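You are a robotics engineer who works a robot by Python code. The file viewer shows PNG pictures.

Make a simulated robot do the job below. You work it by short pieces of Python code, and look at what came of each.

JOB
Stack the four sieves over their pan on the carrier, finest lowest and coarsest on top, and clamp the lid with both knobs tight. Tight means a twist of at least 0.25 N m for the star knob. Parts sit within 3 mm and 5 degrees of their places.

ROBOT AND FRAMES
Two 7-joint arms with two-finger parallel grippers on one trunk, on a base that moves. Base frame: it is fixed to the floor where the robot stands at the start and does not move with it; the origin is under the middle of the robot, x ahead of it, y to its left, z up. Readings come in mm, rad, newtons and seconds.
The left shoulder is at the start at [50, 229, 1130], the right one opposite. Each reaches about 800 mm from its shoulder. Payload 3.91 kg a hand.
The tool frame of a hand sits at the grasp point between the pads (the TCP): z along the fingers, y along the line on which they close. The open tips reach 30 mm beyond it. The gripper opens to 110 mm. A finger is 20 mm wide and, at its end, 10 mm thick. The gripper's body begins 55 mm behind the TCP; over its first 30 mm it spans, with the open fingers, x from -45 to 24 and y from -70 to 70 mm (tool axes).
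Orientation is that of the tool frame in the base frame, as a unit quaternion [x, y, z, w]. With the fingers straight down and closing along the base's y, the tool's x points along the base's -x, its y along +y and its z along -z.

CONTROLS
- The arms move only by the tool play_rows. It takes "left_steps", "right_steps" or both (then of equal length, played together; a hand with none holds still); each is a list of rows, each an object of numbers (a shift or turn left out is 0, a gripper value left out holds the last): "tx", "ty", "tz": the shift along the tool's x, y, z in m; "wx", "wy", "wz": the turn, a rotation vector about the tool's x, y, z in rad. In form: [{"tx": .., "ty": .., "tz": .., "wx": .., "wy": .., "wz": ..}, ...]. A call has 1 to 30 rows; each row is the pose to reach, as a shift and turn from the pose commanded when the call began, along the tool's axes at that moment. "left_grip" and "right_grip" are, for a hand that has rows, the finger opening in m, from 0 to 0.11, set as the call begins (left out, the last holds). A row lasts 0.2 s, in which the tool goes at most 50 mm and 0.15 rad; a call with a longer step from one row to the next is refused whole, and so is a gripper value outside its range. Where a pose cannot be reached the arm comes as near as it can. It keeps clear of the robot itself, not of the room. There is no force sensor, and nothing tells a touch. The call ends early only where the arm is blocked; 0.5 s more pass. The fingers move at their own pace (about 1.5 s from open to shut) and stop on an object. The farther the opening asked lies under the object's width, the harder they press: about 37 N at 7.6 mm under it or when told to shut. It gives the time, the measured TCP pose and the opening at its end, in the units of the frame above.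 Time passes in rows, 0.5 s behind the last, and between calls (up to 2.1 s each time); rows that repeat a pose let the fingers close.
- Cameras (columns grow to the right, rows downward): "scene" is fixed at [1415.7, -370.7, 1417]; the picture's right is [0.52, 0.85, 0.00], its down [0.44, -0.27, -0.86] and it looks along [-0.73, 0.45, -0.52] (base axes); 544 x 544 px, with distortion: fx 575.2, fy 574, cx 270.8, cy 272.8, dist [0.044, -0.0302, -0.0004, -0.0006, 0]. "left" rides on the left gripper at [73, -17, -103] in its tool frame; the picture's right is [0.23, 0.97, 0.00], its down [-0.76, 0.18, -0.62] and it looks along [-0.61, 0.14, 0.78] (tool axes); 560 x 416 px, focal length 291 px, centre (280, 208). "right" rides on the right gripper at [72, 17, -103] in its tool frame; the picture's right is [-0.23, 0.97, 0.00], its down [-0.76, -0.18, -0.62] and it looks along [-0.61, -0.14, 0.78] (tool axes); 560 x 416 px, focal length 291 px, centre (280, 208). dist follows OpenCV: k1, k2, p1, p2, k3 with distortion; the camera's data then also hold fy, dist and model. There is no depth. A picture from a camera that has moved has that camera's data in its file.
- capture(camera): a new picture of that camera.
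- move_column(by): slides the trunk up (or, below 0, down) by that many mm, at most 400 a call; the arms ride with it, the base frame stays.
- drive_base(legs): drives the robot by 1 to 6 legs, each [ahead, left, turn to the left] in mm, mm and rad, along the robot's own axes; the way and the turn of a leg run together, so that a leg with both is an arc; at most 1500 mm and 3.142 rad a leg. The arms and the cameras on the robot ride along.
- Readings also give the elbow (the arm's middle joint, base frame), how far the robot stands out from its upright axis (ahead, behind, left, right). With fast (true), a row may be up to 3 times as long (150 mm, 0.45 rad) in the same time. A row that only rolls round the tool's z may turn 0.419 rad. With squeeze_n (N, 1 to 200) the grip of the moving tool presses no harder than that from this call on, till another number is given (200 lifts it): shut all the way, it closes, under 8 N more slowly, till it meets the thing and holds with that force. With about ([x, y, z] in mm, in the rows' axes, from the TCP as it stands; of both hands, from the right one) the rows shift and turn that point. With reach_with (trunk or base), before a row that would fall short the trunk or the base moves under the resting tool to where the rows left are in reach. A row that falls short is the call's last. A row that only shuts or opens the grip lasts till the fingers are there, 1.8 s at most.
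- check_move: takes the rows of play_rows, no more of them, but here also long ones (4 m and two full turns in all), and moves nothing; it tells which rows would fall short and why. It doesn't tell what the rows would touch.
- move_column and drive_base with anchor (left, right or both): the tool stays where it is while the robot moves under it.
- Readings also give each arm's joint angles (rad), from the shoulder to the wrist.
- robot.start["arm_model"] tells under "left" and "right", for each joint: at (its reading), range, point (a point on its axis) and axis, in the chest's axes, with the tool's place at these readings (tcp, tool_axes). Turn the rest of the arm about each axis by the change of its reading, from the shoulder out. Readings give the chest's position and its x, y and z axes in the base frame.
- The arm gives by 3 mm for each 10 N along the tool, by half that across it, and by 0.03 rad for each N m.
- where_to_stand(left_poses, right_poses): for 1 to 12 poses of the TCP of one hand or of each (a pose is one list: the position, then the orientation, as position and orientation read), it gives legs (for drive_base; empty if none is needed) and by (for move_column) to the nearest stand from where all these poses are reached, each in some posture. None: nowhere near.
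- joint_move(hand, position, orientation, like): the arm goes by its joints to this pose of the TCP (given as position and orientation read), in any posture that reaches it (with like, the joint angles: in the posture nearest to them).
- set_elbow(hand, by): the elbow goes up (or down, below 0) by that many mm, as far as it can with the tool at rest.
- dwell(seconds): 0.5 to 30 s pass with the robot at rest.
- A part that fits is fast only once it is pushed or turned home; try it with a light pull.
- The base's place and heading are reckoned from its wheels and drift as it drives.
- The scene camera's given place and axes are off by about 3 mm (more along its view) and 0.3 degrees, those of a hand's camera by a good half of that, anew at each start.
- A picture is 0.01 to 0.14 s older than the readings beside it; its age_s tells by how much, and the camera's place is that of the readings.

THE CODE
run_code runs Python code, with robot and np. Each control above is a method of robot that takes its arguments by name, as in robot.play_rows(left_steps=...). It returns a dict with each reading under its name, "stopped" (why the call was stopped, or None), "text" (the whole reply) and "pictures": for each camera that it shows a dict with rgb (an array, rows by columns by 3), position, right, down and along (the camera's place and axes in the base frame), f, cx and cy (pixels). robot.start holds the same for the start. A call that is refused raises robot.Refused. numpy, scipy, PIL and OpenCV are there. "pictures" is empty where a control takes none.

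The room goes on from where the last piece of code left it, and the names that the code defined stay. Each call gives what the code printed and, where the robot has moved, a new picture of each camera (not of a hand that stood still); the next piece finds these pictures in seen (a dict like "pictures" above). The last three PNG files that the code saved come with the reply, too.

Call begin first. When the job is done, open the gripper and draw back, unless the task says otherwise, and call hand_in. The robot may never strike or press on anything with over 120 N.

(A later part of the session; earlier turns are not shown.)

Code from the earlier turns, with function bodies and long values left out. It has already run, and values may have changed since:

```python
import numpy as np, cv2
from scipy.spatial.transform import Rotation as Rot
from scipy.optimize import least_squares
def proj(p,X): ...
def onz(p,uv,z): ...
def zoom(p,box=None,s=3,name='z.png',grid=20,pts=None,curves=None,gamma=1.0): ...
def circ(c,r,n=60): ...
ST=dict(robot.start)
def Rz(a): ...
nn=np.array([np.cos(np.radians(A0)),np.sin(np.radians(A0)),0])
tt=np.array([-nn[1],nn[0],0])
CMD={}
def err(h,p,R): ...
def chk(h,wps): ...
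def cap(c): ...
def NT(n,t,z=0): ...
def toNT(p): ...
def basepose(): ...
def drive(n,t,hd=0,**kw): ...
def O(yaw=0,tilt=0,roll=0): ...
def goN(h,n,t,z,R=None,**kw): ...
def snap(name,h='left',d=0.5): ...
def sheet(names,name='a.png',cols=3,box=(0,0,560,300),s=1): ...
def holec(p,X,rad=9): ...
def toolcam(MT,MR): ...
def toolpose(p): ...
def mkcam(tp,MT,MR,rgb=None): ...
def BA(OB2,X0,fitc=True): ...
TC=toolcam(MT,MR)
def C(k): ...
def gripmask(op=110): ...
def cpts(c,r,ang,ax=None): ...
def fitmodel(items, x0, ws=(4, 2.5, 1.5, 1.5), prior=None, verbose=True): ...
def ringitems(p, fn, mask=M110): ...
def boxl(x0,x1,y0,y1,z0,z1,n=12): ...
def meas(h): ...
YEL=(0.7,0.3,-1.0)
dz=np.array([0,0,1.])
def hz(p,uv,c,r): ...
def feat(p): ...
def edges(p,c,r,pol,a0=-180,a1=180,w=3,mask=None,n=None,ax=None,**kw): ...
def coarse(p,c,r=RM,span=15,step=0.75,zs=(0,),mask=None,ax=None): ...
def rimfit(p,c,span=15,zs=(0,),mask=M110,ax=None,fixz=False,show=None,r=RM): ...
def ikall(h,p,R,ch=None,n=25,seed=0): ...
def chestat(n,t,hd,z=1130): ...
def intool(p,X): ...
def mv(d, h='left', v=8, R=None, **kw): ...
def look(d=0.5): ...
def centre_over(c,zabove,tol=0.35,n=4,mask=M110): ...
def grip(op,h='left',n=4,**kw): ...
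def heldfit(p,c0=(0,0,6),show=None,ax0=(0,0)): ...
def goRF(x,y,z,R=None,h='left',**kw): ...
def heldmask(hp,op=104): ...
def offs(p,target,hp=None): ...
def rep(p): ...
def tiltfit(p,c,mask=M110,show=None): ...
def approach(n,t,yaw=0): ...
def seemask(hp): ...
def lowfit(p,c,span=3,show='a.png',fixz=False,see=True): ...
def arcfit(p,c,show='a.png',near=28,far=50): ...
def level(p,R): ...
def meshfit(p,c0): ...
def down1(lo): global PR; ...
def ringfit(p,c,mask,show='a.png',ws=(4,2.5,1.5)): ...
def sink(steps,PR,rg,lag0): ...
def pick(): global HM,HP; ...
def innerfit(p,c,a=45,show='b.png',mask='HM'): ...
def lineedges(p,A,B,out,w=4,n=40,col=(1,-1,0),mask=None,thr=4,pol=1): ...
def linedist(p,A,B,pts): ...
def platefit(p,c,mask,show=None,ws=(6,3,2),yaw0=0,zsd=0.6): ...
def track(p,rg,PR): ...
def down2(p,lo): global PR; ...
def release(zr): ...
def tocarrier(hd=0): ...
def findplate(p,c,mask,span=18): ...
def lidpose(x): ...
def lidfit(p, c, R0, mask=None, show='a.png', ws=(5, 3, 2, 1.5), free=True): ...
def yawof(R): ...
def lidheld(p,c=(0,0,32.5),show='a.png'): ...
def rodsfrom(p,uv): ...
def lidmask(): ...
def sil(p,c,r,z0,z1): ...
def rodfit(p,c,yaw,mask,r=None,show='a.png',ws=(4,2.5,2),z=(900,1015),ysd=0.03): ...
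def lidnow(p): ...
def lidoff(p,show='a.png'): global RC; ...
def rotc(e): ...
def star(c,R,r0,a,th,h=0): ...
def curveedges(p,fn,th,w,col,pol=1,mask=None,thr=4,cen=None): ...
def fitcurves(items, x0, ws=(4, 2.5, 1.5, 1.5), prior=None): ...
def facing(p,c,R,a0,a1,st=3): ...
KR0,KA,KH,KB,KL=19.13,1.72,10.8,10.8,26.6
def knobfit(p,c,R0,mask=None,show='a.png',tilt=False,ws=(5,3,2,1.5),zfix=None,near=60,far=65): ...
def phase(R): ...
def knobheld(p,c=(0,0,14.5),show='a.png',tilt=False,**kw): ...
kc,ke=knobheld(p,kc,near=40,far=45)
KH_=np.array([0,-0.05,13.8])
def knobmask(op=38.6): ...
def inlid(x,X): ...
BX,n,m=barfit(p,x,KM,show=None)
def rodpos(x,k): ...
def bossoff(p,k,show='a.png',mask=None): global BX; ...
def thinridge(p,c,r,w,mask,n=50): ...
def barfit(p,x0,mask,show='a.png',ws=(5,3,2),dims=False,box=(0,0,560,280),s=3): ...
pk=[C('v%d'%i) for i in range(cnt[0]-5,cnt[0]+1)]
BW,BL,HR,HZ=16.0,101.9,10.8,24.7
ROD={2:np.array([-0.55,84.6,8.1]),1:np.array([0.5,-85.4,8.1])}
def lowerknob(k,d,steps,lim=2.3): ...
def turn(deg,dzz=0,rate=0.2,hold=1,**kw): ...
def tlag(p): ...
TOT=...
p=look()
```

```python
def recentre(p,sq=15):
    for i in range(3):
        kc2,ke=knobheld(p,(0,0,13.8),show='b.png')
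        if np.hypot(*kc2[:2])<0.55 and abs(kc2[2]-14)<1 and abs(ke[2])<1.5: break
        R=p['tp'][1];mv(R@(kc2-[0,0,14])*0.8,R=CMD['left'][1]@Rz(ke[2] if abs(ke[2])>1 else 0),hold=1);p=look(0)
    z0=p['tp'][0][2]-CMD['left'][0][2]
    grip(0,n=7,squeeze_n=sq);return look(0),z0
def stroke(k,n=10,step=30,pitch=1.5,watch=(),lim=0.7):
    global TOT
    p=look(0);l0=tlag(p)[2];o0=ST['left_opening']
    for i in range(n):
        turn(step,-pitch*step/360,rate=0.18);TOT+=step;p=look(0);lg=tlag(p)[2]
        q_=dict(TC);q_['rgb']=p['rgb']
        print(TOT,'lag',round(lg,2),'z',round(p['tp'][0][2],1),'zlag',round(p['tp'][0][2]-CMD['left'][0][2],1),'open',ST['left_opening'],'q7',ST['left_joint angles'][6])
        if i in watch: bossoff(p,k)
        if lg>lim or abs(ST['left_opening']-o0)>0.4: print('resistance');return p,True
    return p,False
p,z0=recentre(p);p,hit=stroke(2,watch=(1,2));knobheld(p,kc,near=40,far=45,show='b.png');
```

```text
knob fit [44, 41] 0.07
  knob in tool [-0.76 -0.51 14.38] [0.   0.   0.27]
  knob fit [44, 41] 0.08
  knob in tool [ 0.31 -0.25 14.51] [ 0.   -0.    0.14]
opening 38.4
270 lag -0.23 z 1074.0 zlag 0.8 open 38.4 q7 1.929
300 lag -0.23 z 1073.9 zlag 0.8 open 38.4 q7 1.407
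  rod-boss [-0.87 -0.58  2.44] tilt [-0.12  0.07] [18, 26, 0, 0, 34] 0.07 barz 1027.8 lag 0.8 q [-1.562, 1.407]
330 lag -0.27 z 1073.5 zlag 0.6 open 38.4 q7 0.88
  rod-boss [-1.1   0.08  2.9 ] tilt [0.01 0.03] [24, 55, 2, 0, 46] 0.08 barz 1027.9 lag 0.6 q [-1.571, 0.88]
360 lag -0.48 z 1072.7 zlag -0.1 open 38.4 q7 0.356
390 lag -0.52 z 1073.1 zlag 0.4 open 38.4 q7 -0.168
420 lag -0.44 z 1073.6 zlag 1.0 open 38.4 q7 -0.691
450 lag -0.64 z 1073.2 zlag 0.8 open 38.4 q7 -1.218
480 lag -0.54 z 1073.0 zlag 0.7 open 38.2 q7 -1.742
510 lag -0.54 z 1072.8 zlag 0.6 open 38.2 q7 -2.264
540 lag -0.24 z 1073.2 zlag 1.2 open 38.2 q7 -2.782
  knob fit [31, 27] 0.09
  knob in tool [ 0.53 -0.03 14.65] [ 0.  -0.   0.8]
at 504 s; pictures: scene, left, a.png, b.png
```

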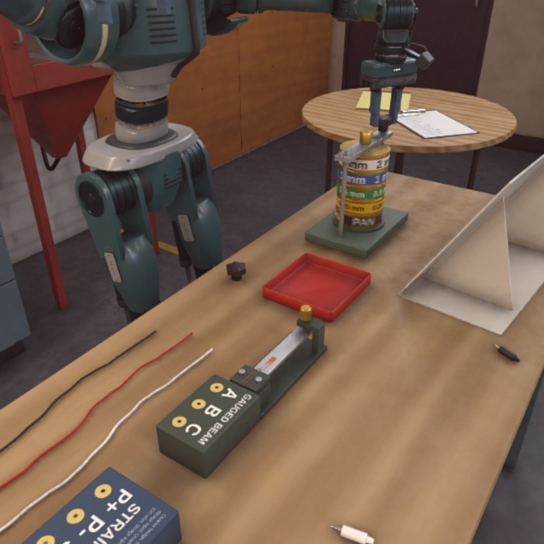

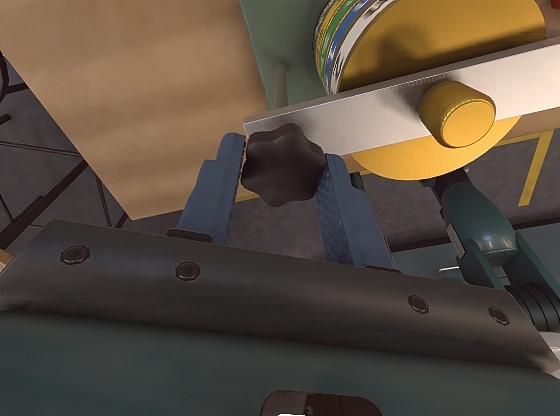

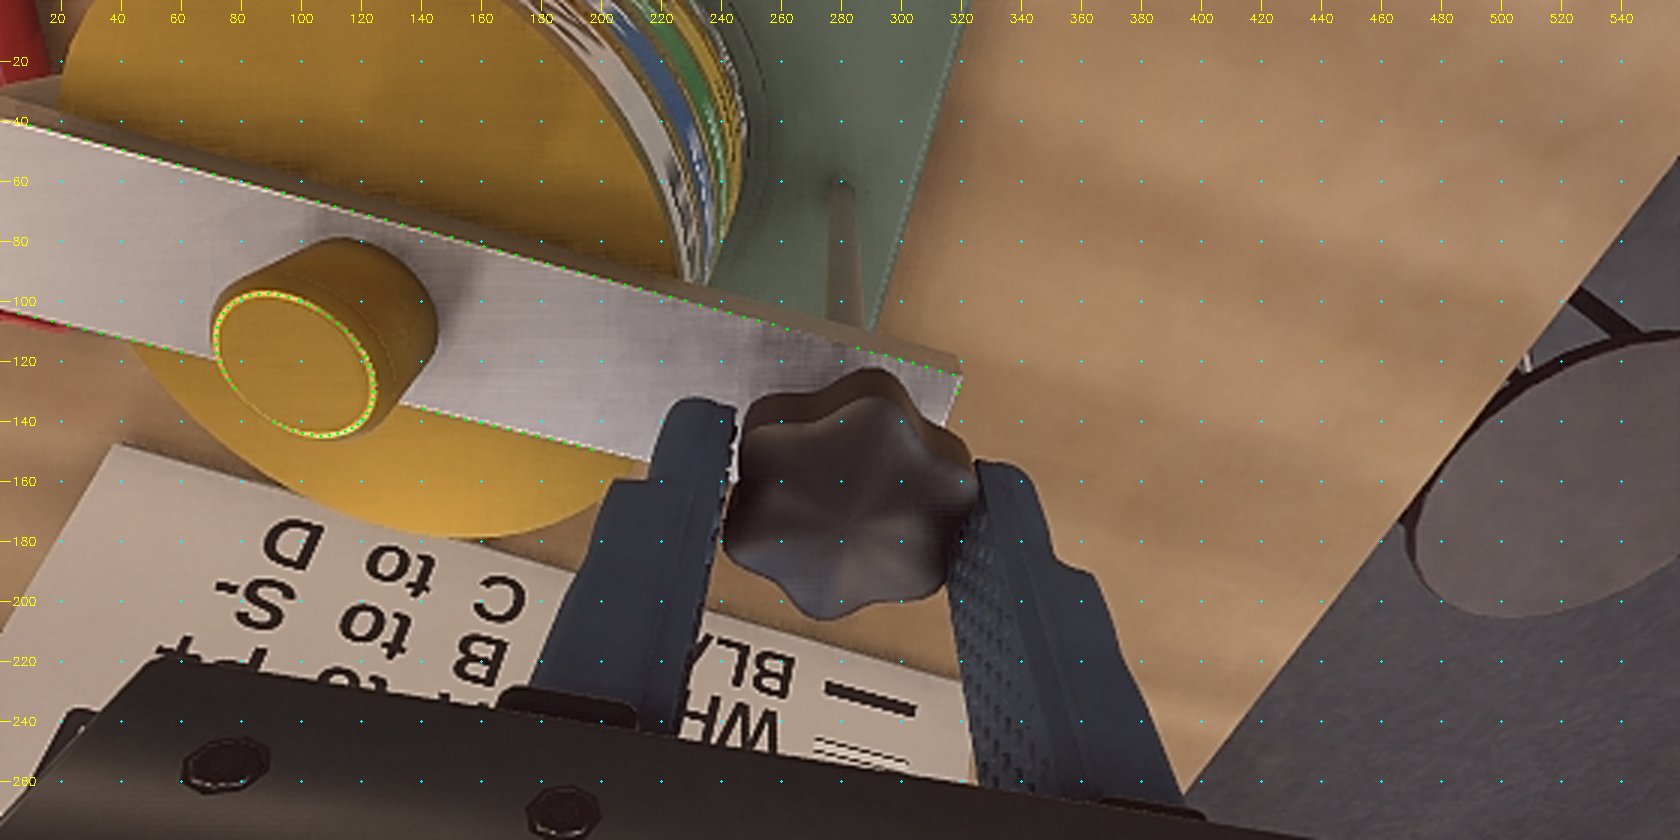

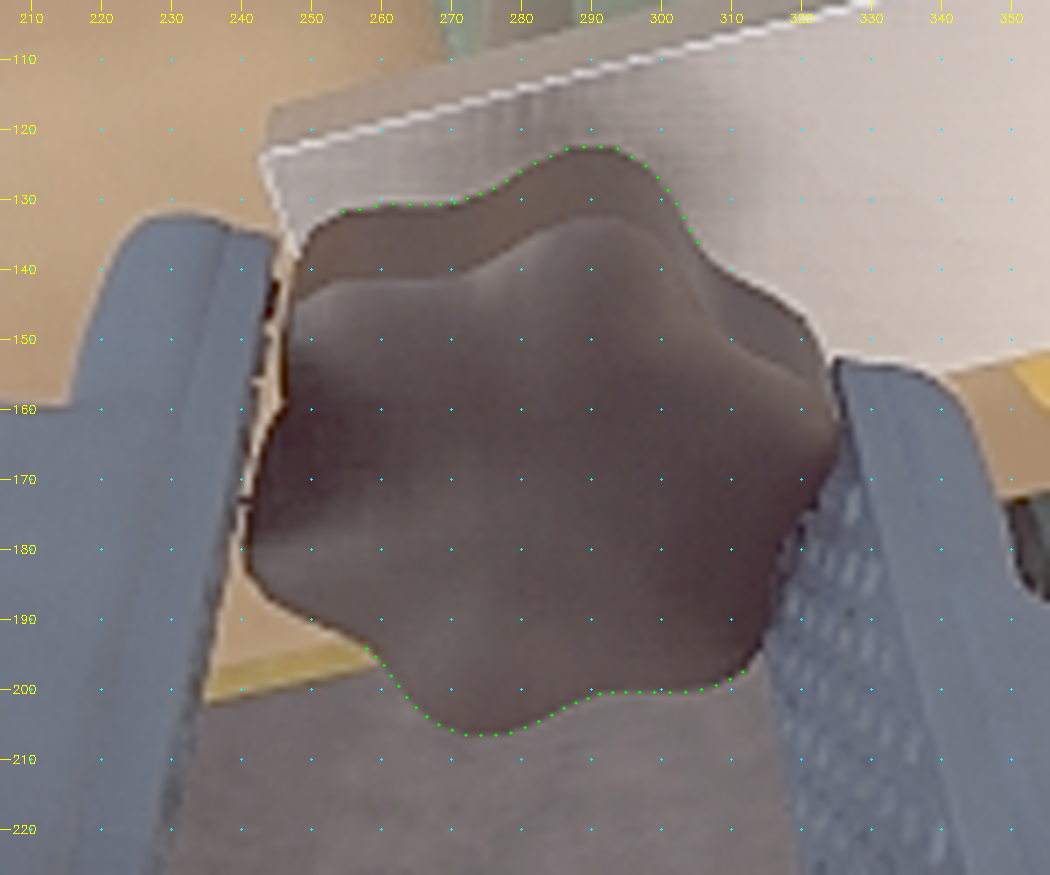

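```python
def stroke(k,n=10,step=30,pitch=1.5,watch=(),lim=0.35):
    global TOT,KH_
    p=look(0);o0=ST['left_opening'];kc2,ke0=knobheld(p,(0,0,14),near=40,far=45,show='b.png');KH_=kc2+[0,0,0.2];log=[]
    hit=False
    for i in range(n):
        turn(step,-pitch*step/360,rate=0.18);TOT+=step;p=look(0);lg=tlag(p)[2]
        log.append((TOT,round(float(lg),2),round(float(p['tp'][0][2]),1),ST['left_opening']))
        if i in watch: bossoff(p,k)
        if lg>lim or ST['left_opening']-o0>0.3: hit=True;break
    print(log,'q7',ST['left_joint angles'][6],'HIT' if hit else '');knobheld(p,kc2,near=40,far=45,show='b.png')
    return p,hit
def again(back=300):
    grip(62,n=4);turn(-back,rate=0.3,hold=2);p=look();return recentre(p)
for s_ in range(3):
    p,z0=again();p,hit=stroke(2,watch=(1,2))
    if hit: break
```

```text
opening 62.6
  knob fit [44, 41] 0.07
  knob in tool [-0.14 -0.12 14.4 ] [ 0.   -0.    0.48]
opening 38.9
  knob fit [31, 27] 0.09
  knob in tool [ 0.3  -0.09 14.29] [-0.   -0.    0.48]
  rod-boss [-0.21 -0.12  4.52] tilt [-0.11 -0.09] [18, 27, 0, 0, 36] 0.09 barz 1027.0 lag -0.2 q [-1.738, 1.384]
  rod-boss [-0.32  0.04  4.98] tilt [-0.15 -0.04] [23, 56, 2, 0, 47] 0.08 barz 1027.3 lag -0.2 q [-1.73, 0.864]
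[(570, -0.24, 1072.9, 38.9), (600, -0.48, 1071.7, 38.9), (630, -0.47, 1071.5, 38.9), (660, -0.42, 1072.3, 38.9), (690, -0.45, 1071.9, 38.9), (720, -0.31, 1072.4, 38.9), (750, -0.52, 1072.3, 38.9), (780, -0.38, 1071.8, 38.9), (810, -0.6, 1071.9, 38.9), (840, -0.42, 1071.5, 38.9)] q7 -2.793 
  knob fit [31, 27] 0.11
  knob in tool [ 0.02  0.04 14.69] [ 0.   -0.   -0.56]
opening 61.7
  knob fit [44, 41] 0.08
  knob in tool [ 0.23  0.03 14.8 ] [-0.   -0.   -0.54]
opening 39.1
  knob fit [31, 27] 0.09
  knob in tool [ 0.21 -0.12 14.84] [-0.   -0.   -0.67]
  rod-boss [-0.01 -0.14  5.5 ] tilt [-0.12 -0.24] [18, 27, 0, 0, 36] 0.1 barz 1027.9 lag 1.6 q [-1.737, 1.389]
  rod-boss [-0.28  0.11  6.2 ] tilt [-0.16 -0.17] [22, 51, 2, 0, 46] 0.07 barz 1027.9 lag 1.0 q [-1.73, 0.862]
[(870, -0.32, 1071.8, 39.1), (900, -0.23, 1072.2, 39.1), (930, -0.47, 1071.4, 39.1), (960, -0.44, 1071.4, 39.1), (990, -0.36, 1071.7, 39.1), (1020, -0.45, 1071.4, 39.1), (1050, -0.45, 1071.8, 39.1), (1080, -0.57, 1071.7, 39.1), (1110, -0.54, 1071.1, 39.1), (1140, -0.37, 1070.7, 39.1)] q7 -2.791 
  knob fit [31, 23] 0.08
  knob in tool [ 0.07 -0.01 15.21] [ 0.   -0.   -0.79]
opening 62.1
  knob fit [44, 41] 0.08
  knob in tool [ 0.22  0.55 15.23] [-0.   -0.   -0.61]
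  knob fit [44, 41] 0.07
  knob in tool [-0.5  -0.1  14.63] [-0.   -0.   -0.83]
opening 38.8
  knob fit [31, 26] 0.07
  knob in tool [-0.45 -0.13 14.06] [-0.   -0.   -0.75]
  rod-boss [-0.11 -0.09  6.85] tilt [-0.07 -0.07] [19, 26, 0, 0, 38] 0.1 barz 1027.6 lag 1.3 q [-1.738, 1.391]
  rod-boss [-0.28  0.09  7.28] tilt [-0.13 -0.02] [23, 48, 0, 0, 45] 0.07 barz 1027.7 lag 1.2 q [-1.731, 0.864]
[(1170, -0.29, 1070.1, 38.8), (1200, -0.23, 1069.7, 38.8), (1230, -0.48, 1069.4, 38.8), (1260, -0.53, 1068.9, 38.8), (1290, -0.49, 1068.8, 38.8), (1320, -0.48, 1069.1, 38.8), (1350, -0.42, 1068.6, 38.8), (1380, -0.29, 1068.0, 38.8), (1410, -0.65, 1068.6, 38.8), (1440, -0.28, 1068.9, 38.8)] q7 -2.787 
  knob fit [31, 22] 0.09
  knob in tool [-0.49 -0.04 14.26] [ 0.   -0.   -0.61]
at 563 s; pictures: scene, left, a.png, b.png
```

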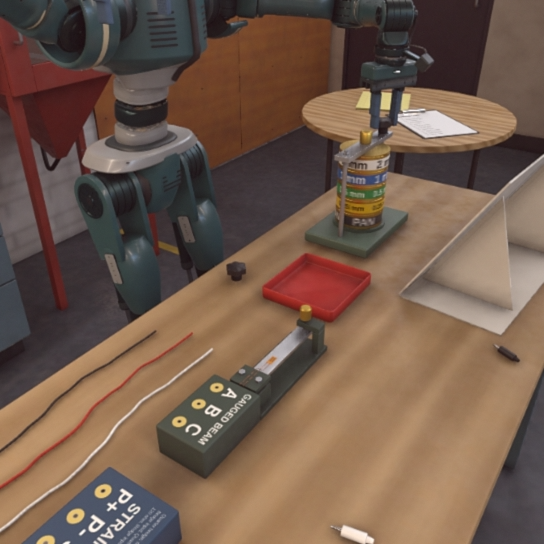

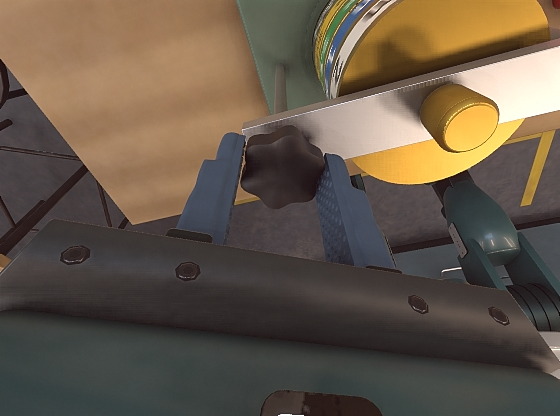

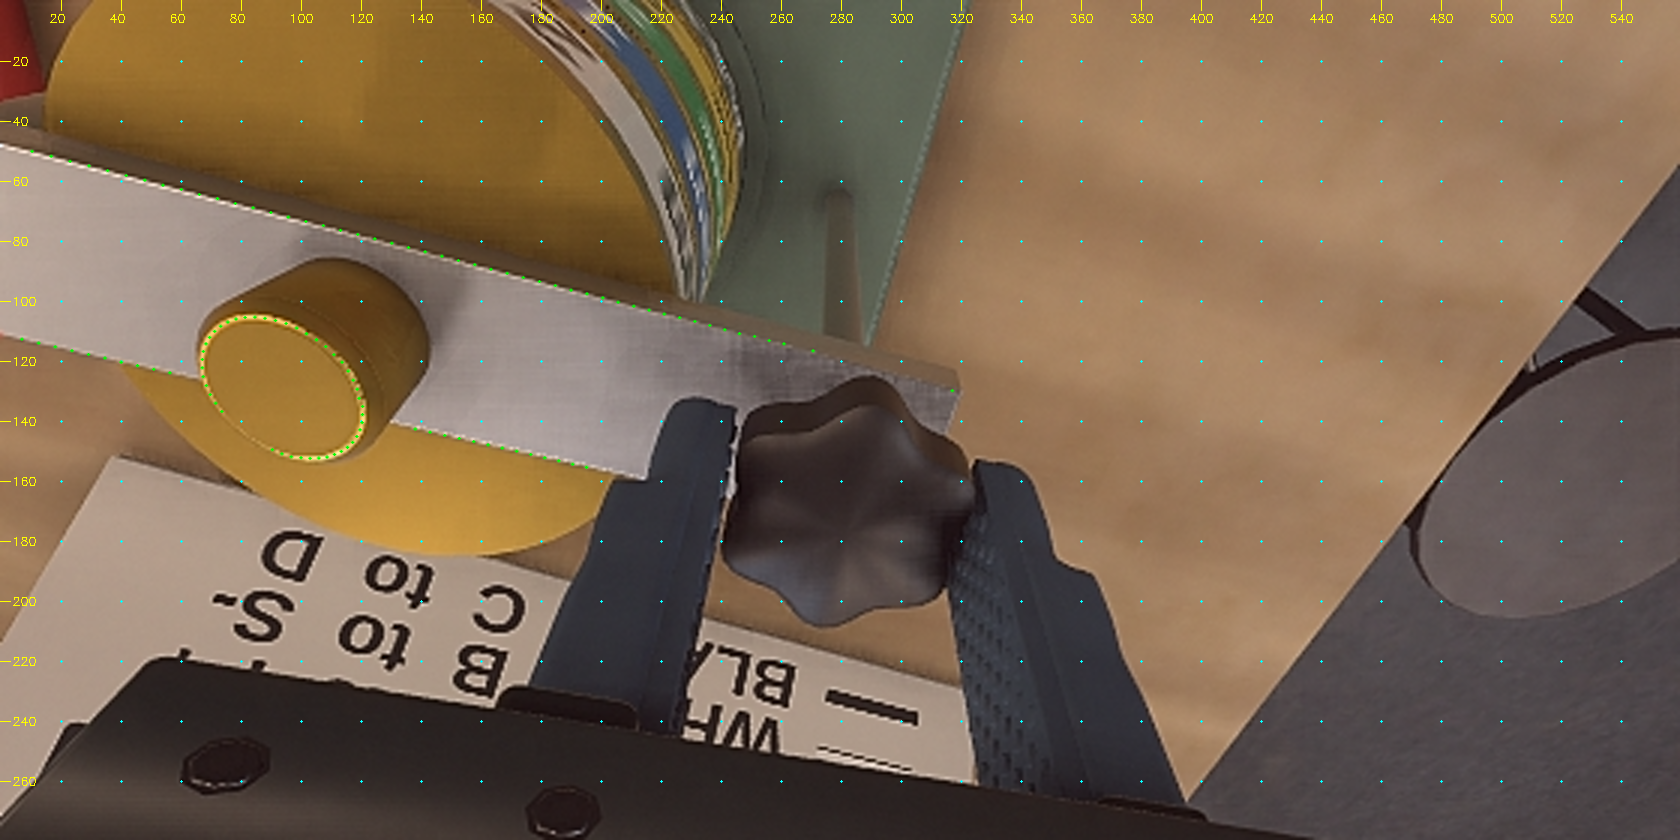

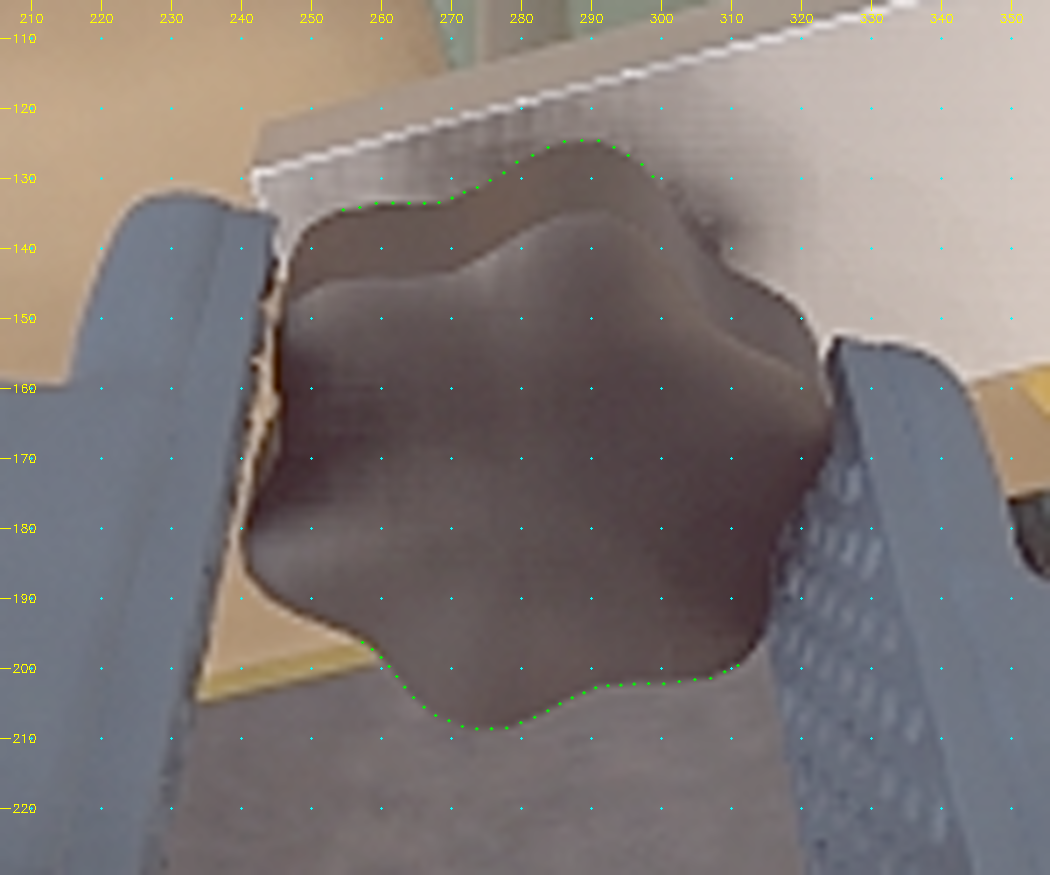

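```python
grip(62,n=4,squeeze_n=200);mv([0,0,55],v=12);turn(-210,rate=0.3)
goN('left',540,200,1125,O(0,0))
drive(130,-370,0)
goN('left',520,-168,940,O(0,0));p=look()
zoom(p,(180,60,380,220),5,'a.png',grid=10,gamma=0.7,pts=proj(p,NT(540,-168,848.5)));
```

```text
opening 61.7
left NT [ 539.39  200.7  1124.7 ] err [-0.61  0.7  -0.3 ] [ 0.11  0.02 -0.16] open 61.7 q [ 1.44  0.82 -1.26  2.06  1.59 -1.8   1.23]
base (array([ 131.8 , -369.33]), np.float64(-0.5649557225577517)) chest z 1271.5 out [435.0, 295.0, 508.0, 574.0]
left NT [ 520.49 -168.47  939.  ] err [ 0.49 -0.47 -1.  ] [-0.07  0.34 -0.27] open 61.7 q [ 1.09  0.89 -1.47  1.98  1.19 -1.44  1.1 ]
at 579 s; pictures: scene, right, left, a.png
```

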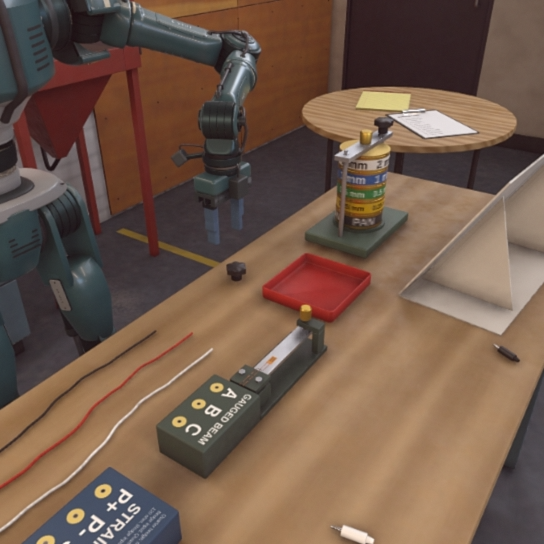

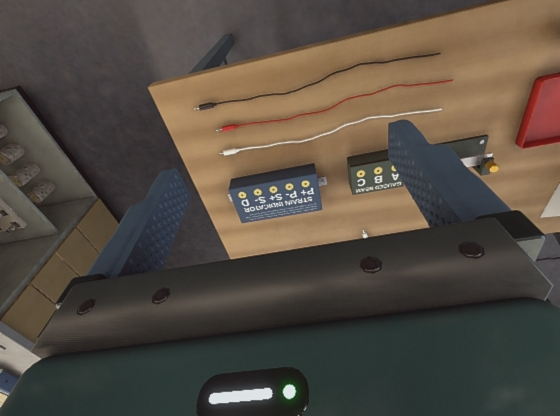

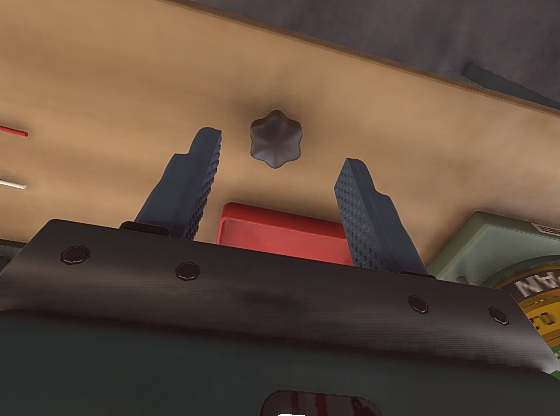

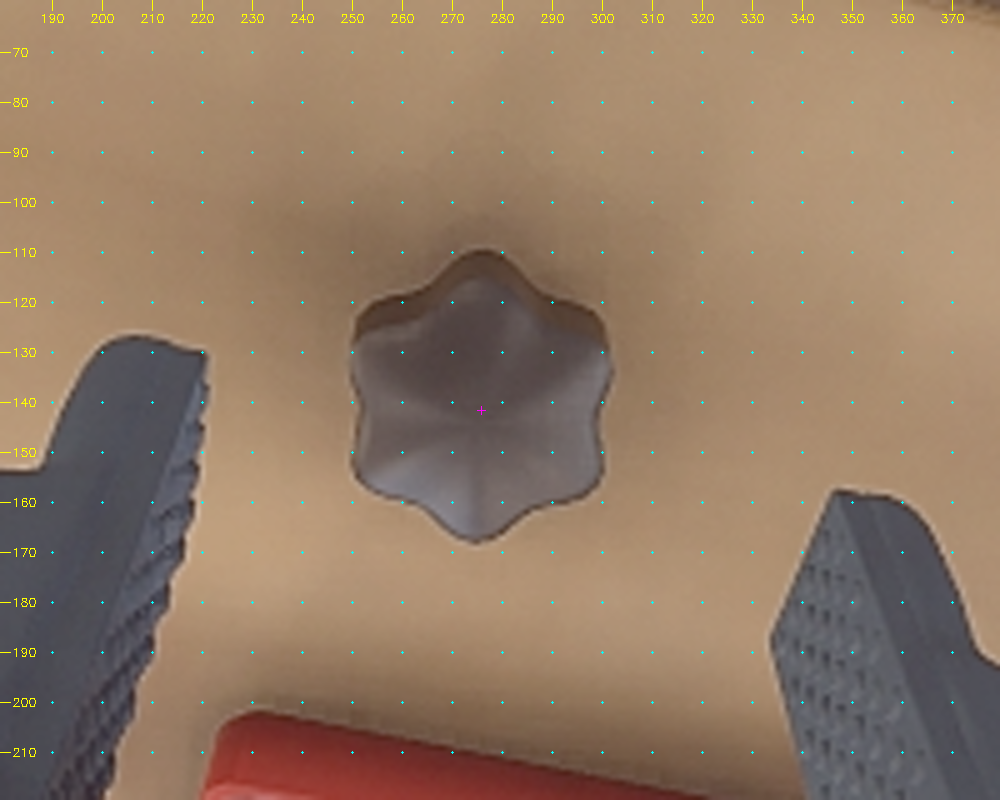

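```python
c0=onz(p,(275.5,142.5),848.5);v=onz(p,(275,167.5),848.5)-c0;ph=np.degrees(np.arctan2(v[1],v[0]))
KC,KRm=knobfit(p,c0,Rz(ph));print(toNT(KC),phase(KRm))
RK=O(phase(KRm),0)
mv(KC+dz*50-p['tp'][0],R=RK,v=10,hold=1);p=look();KC,KRm=knobfit(p,KC,KRm);print(toNT(KC),phase(KRm),intool(p,KC));RK=O(phase(KRm),0)
mv(KC+dz*14-p['tp'][0],R=level(p,RK),v=5,hold=1);p=look();KC,KRm=knobfit(p,KC,KRm);print(toNT(KC),phase(KRm),intool(p,KC))
for i in range(3):
    d=KC+dz*14-p['tp'][0]
    if np.hypot(*d[:2])<0.45: break
    mv(d*0.8,R=level(p,RK),hold=1);p=look(0);KC,KRm=knobfit(p,KC,KRm);print(intool(p,KC))
print(np.degrees(Rot.from_matrix(p['tp'][1]@RK.T).as_rotvec()))
grip(0,n=7);p=look();kc,ke=knobheld(p,near=40,far=45)
mv([0,0,30],v=6);p=look();kc,ke=knobheld(p,kc,near=40,far=45);KH_=kc+[0,0,0.2]
```

```text
knob fit [44, 41] 0.06
[ 541.42 -167.95  848.51] 10.890739360237674
  knob fit [44, 41] 0.05
[ 542.06 -167.39  848.63] 10.991246392691515 [-0.35  0.32 50.36]
  knob fit [44, 41] 0.07
[ 541.88 -167.17  848.6 ] 10.864248241049836 [-0.14 -0.63 14.18]
  knob fit [44, 41] 0.08
[-0.4   0.37 14.26]
  knob fit [44, 41] 0.07
[ 0.15  0.41 14.19]
[-0.01 -0.1  -0.22]
opening 38.1
  knob fit [31, 27] 0.09
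  knob in tool [-0.16 -0.11 14.02] [ 0.   -0.   -0.06]
  knob fit [30, 27] 0.08
  knob in tool [-0.2  -0.13 14.03] [ 0.   -0.   -0.04]
at 591 s; pictures: scene, left, a.png
```

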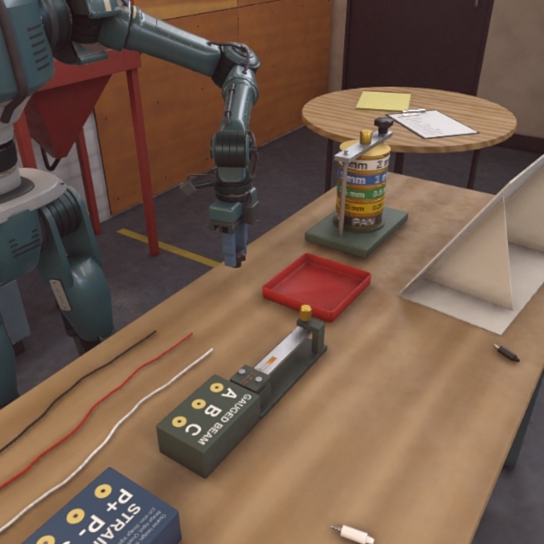

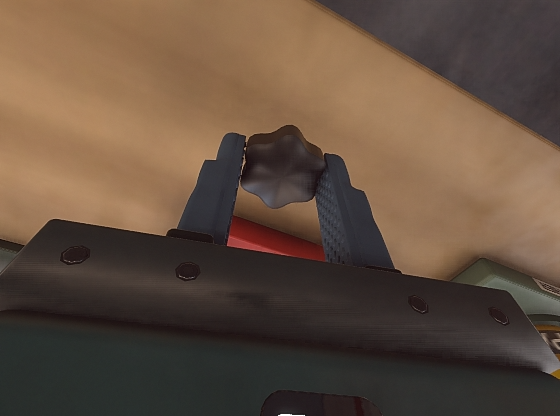

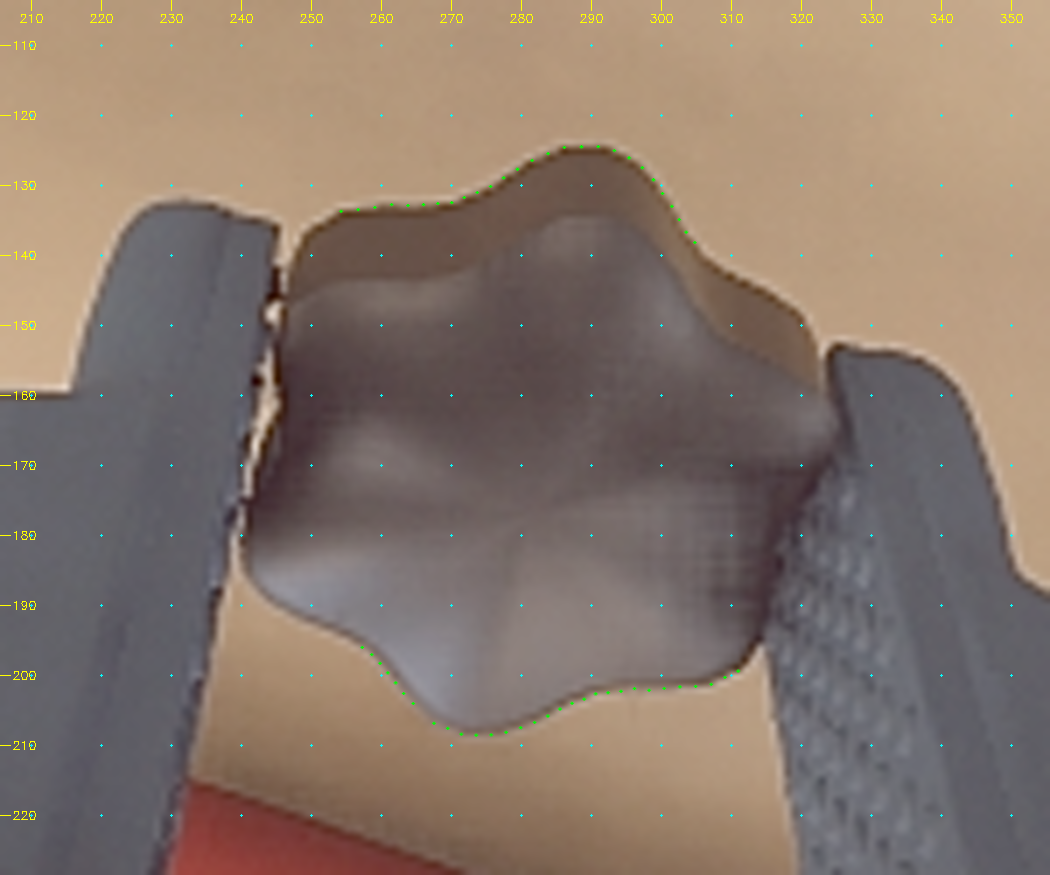

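```python
goN('left',540,-150,1130,O(0,0),v=25)
drive(140,-120,0)
goN('left',678,52,1125,O(0,0),v=20);goN('left',678,52,1100,O(0,0),v=10);p=look();kc,ke=knobheld(p,kc,near=40,far=45,show=None);KM=knobmask()
zoom(p,(180,0,560,240),4,'a.png',grid=10,gamma=0.8,pts=proj(p,[rodpos(BX,1),BX[:3]+dz*HZ]));
```

```text
left NT [ 538.75 -150.5  1130.8 ] err [-1.25 -0.5   0.8 ] [-0.14  0.09  0.2 ] open 38.1 q [ 1.42  0.94 -1.22  2.01  1.59 -1.82  1.08]
base (array([ 141.2 , -119.61]), np.float64(-0.6795472815839183)) chest z 1270.1 out [454.0, 295.0, 535.0, 574.0]
left NT [ 676.93   52.22 1123.5 ] err [-1.07  0.22 -1.5 ] [-0.14  0.09  0.2 ] open 38.1 q [ 1.47  0.56 -1.27  1.41  1.45 -1.8   0.83]
left NT [ 678.8    52.69 1100.7 ] err [0.8  0.69 0.7 ] [ 0.02 -0.11 -0.16] open 38.1 q [ 1.43  0.57 -1.28  1.42  1.42 -1.76  0.82]
  knob fit [27, 27] 0.08
  knob in tool [-0.28 -0.08 14.18] [-0.   -0.   -0.09]
at 601 s; pictures: scene, right, left, a.png
```

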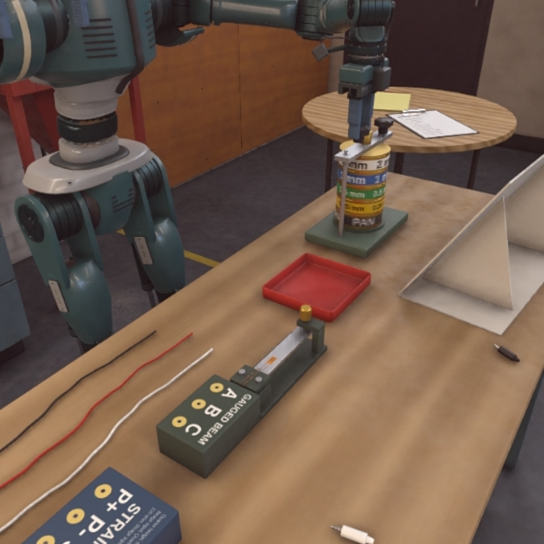

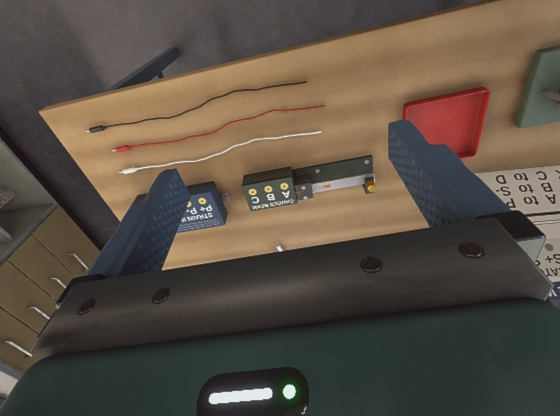

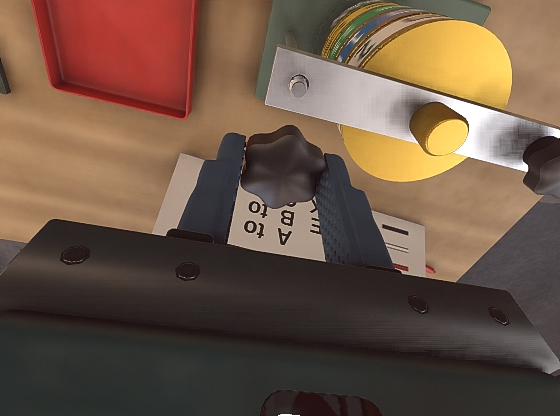

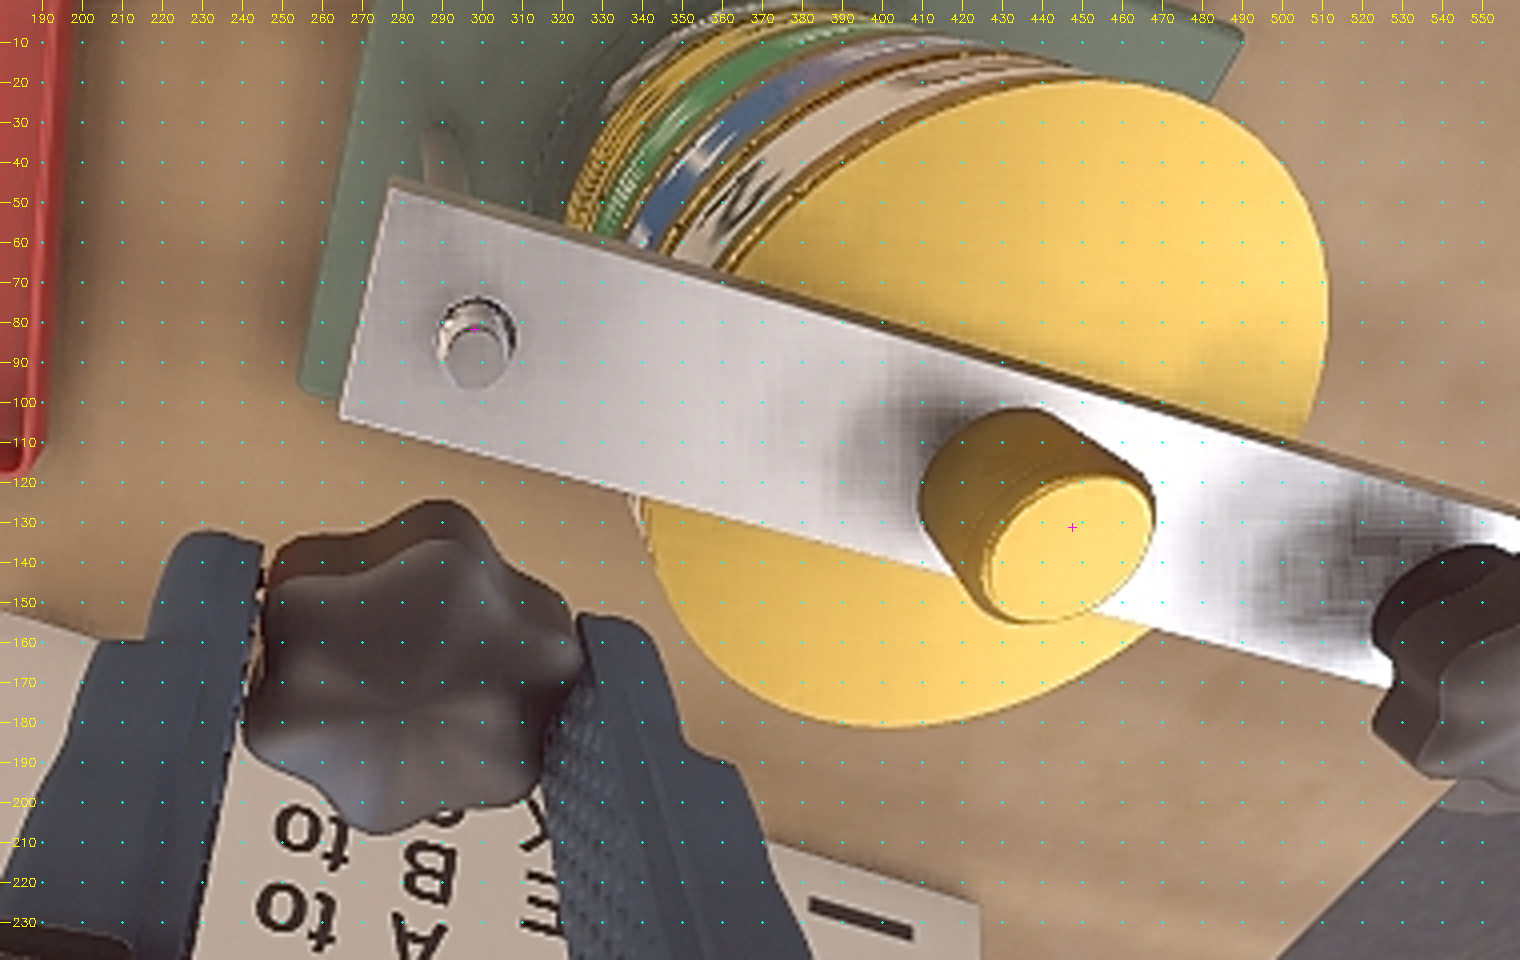

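```python
DR,DZ=52.3,10.0
def barfit(p,x0,mask,show='a.png',ws=(5,3,2),dims=False,box=(0,0,560,280),s=3):
    def geo(x):
        e1=Rz(x[3])@nn;e2=Rz(x[3])@tt;c=x[:3];bw,bl,hr,hz_=x[4:8]
        L=[(c+s*e1*bw-e2*60*(1 if KSKIP!=-1 else 1)-e2*40*(KSKIP!=-1),c+s*e1*bw+e2*60+e2*40*(KSKIP!=1),s*e1) for s in(1,-1)]+[(c+s*e2*bl-e1*14,c+s*e2*bl+e1*14,s*e2) for s in(1,-1) if s!=KSKIP]
        return L,c-dz*hz_,hr
    d0=np.array([BW,BL,DR,DZ]);x=np.r_[x0[:4],d0];m=mask.copy()
    a=np.radians(np.arange(0,360,15))
    def hullmask(P):
        m2=np.ones_like(m)
        if ((P-p['position'])@p['along']).min()>20: cv2.fillConvexPoly(m2,np.round(cv2.convexHull(proj(p,P).astype(np.float32))).astype(np.int32),0)
        return m2
    m=m*hullmask(np.vstack([cpts(x[:3]+dz*h,14.5,a) for h in(0,26)]))
    if KSKIP: m=m*hullmask(np.vstack([cpts(x[:3]+KSKIP*85*(Rz(x[3])@tt)+dz*h,r,a) for h,r in((0,13),(15,23),(30,23))]))
    mb=m*hullmask(np.array([x[:3]+Rz(x[3])@NT(i*19,j*104,-k) for i in(1,-1) for j in(1,-1) for k in(0,10)]))
    for w in ws:
        L,hc,hr=geo(x)
        E=[lineedges(p,*l,w=w,mask=m,col=(0,0,1),pol=-1,thr=8,n=80 if i<2 else 24) for i,l in enumerate(L)];eh=edges(p,hc,hr,-1,a0=70,a1=290,w=w,col=YEL,mask=mb,thr=6)
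        def f(x):
            L,hc,hr=geo(x);r=[linedist(p,l[0],l[1],e) for l,e in zip(L,E)]
            if len(eh): r.append(((proj(p,cpts(hc,hr,eh[:,0]))-eh[:,1:3])*eh[:,3:5]).sum(1))
            return np.concatenate(r+[(x[4:]-d0)*([100,100,.05,.05] if dims else 100),[(x[2]-1028.2)*1.0],(x[:2]-x0[:2])*0.05])
        r=least_squares(f,x,loss='soft_l1' if w>2 else 'cauchy',f_scale=0.3);x=r.x
    if show: zoom(p,box,s,show,curves=E+[eh[:,1:3]])
    return x,[len(e) for e in E]+[len(eh)],np.median(np.abs(r.fun))
KSKIP=0;BX0=BX.copy()
for q_,mk in((C('d0'),gripmask(60)),(pk[0],KM)):
    x,n,m=barfit(q_,BX0,mk,dims=True,show=None);print(toNT(x[:3]),x[3:],n,m)
KSKIP=1
x0=BX0.copy();x0[:2]+=(onz(p,(298,89),1036.3)-rodpos(BX0,1))[:2]
x,n,m=barfit(p,x0,KM,dims=True);print(toNT(x[:3]),x[3:],n,m)
BX,n,m=barfit(p,x,KM);print(toNT(BX[:3]),BX[3:],n,m,inlid(BX,onz(p,(298,89),BX[2]+8.1)))
zoom(p,(273,60,323,110),14,'b.png',grid=5,curves=[proj(p,circ(onz(p,(298,89),BX[2]+8.1),4,24))]);
```

```text
[ 651.73  139.58 1028.56] [ -1.25  16.   101.9   52.25  10.19] [47, 80, 24, 24, 38] 0.06982982403122219
[ 652.09  140.12 1027.97] [ -1.3   16.   101.9   51.79   9.37] [56, 46, 24, 0, 40] 0.051699018232068614
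[ 655.14  141.39 1028.23] [ -1.41  15.83 101.9   52.06   9.96] [62, 80, 24, 54] 0.04977525927473693
[ 655.24  141.43 1027.83] [ -1.4   15.87 101.9   52.3   10.  ] [62, 80, 24, 54] 0.06615497729775073 [  0.22 -85.51   8.1 ]
at 601 s; pictures: a.png, b.png
```

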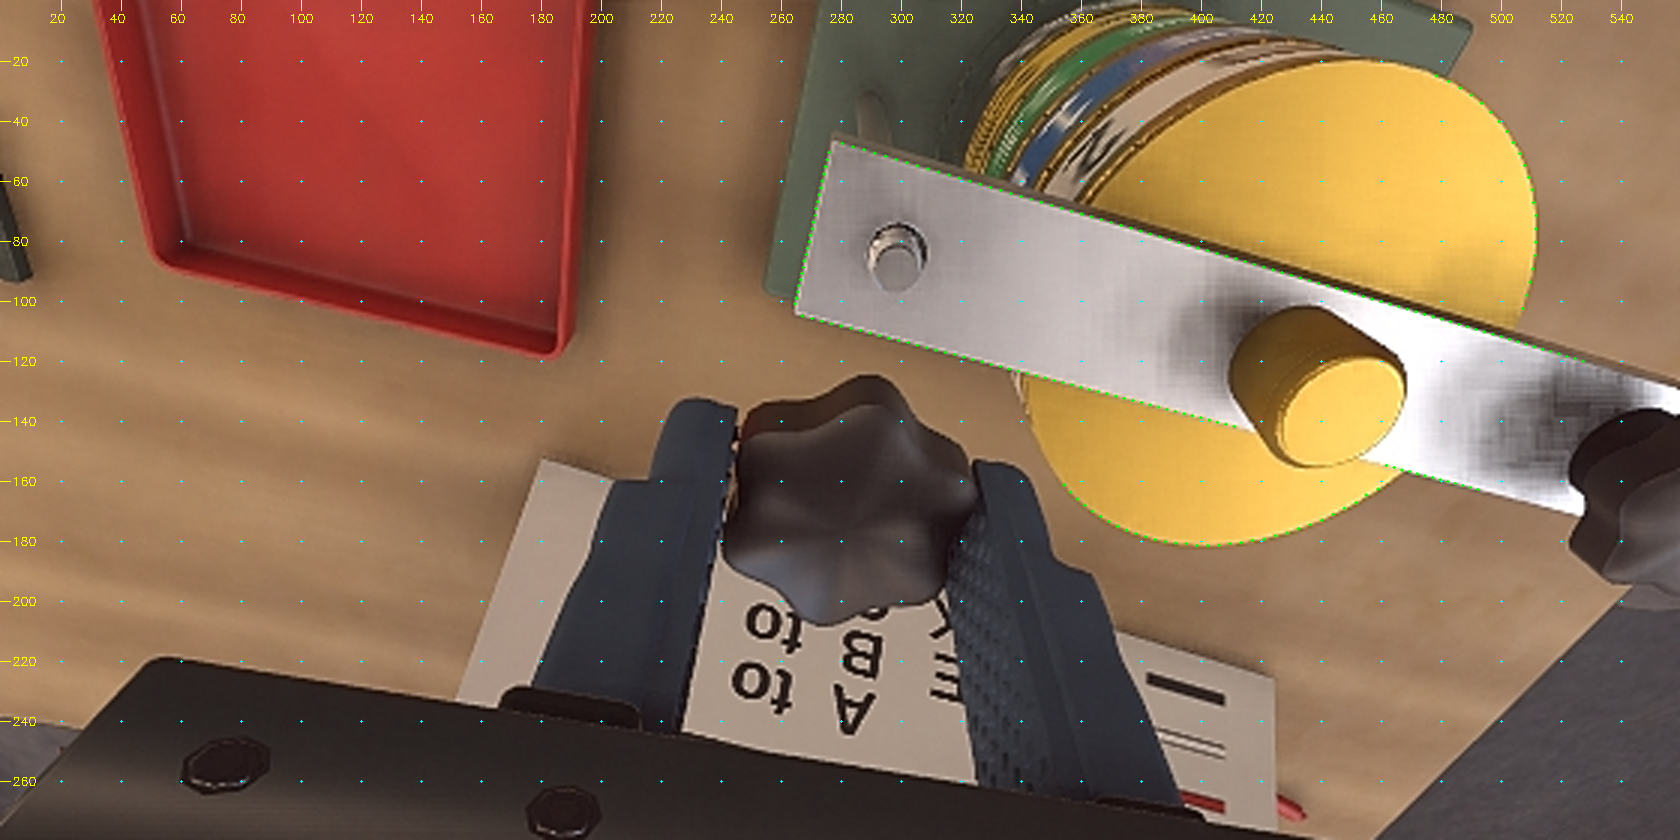

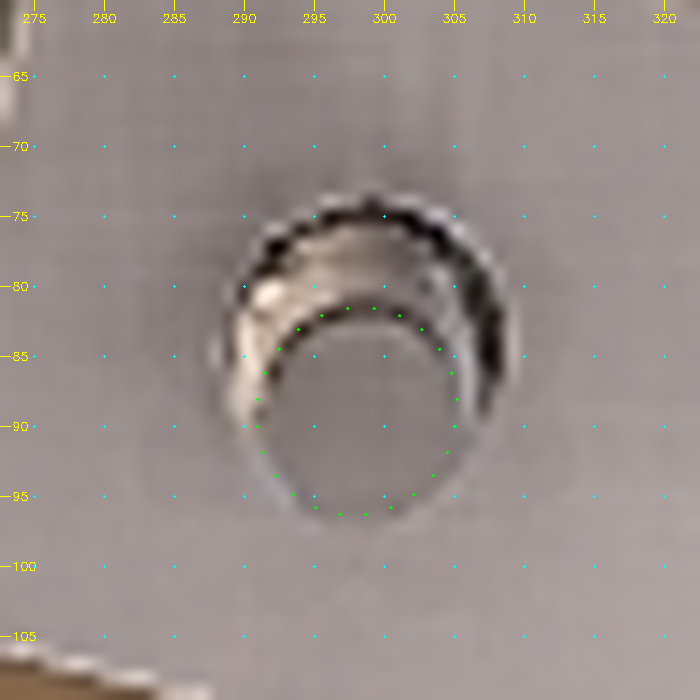

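```python
ROD[1]=np.array([0.45,-85.4,8.1]);KH_=np.array([-0.2,-0.1,14.2])
yaw=30.;T=rodpos(BX,1)+dz*(KH_[2]+KL)
mv(T+dz*20-p['tp'][0],R=O(yaw,0),v=8,hold=1);p=look();d=bossoff(p,1)
mv(d+dz*3.5,R=level(p,O(yaw,0)),v=4,hold=1)
for i in range(3):
    p=look();d=bossoff(p,1)
    if np.hypot(*d[:2])<0.7: break
    mv([d[0]*.6,d[1]*.6,0],hold=1)
rp=rodpos(BX,1);cur=[proj(p,A+(B-A)*np.linspace(0,1,25)[:,None]) for A,B,_ in sil(p,rp,4.68,850,1015)]
zoom(p,(220,40,350,170),8,'b.png',grid=10,curves=cur);
```

```text
rod-boss [ -0.42   1.19 -19.97] tilt [ 0.17 -0.  ] [0, 72, 24, 33] 0.04 barz 1028.2 lag 1.0 q [-1.766, 1.408]
  rod-boss [-0.61 -0.26 -2.52] tilt [-0.06  0.38] [0, 49, 16, 39] 0.09 barz 1027.5 lag -0.7 q [-1.735, 1.414]
at 605 s; pictures: scene, left, a.png, b.png
```

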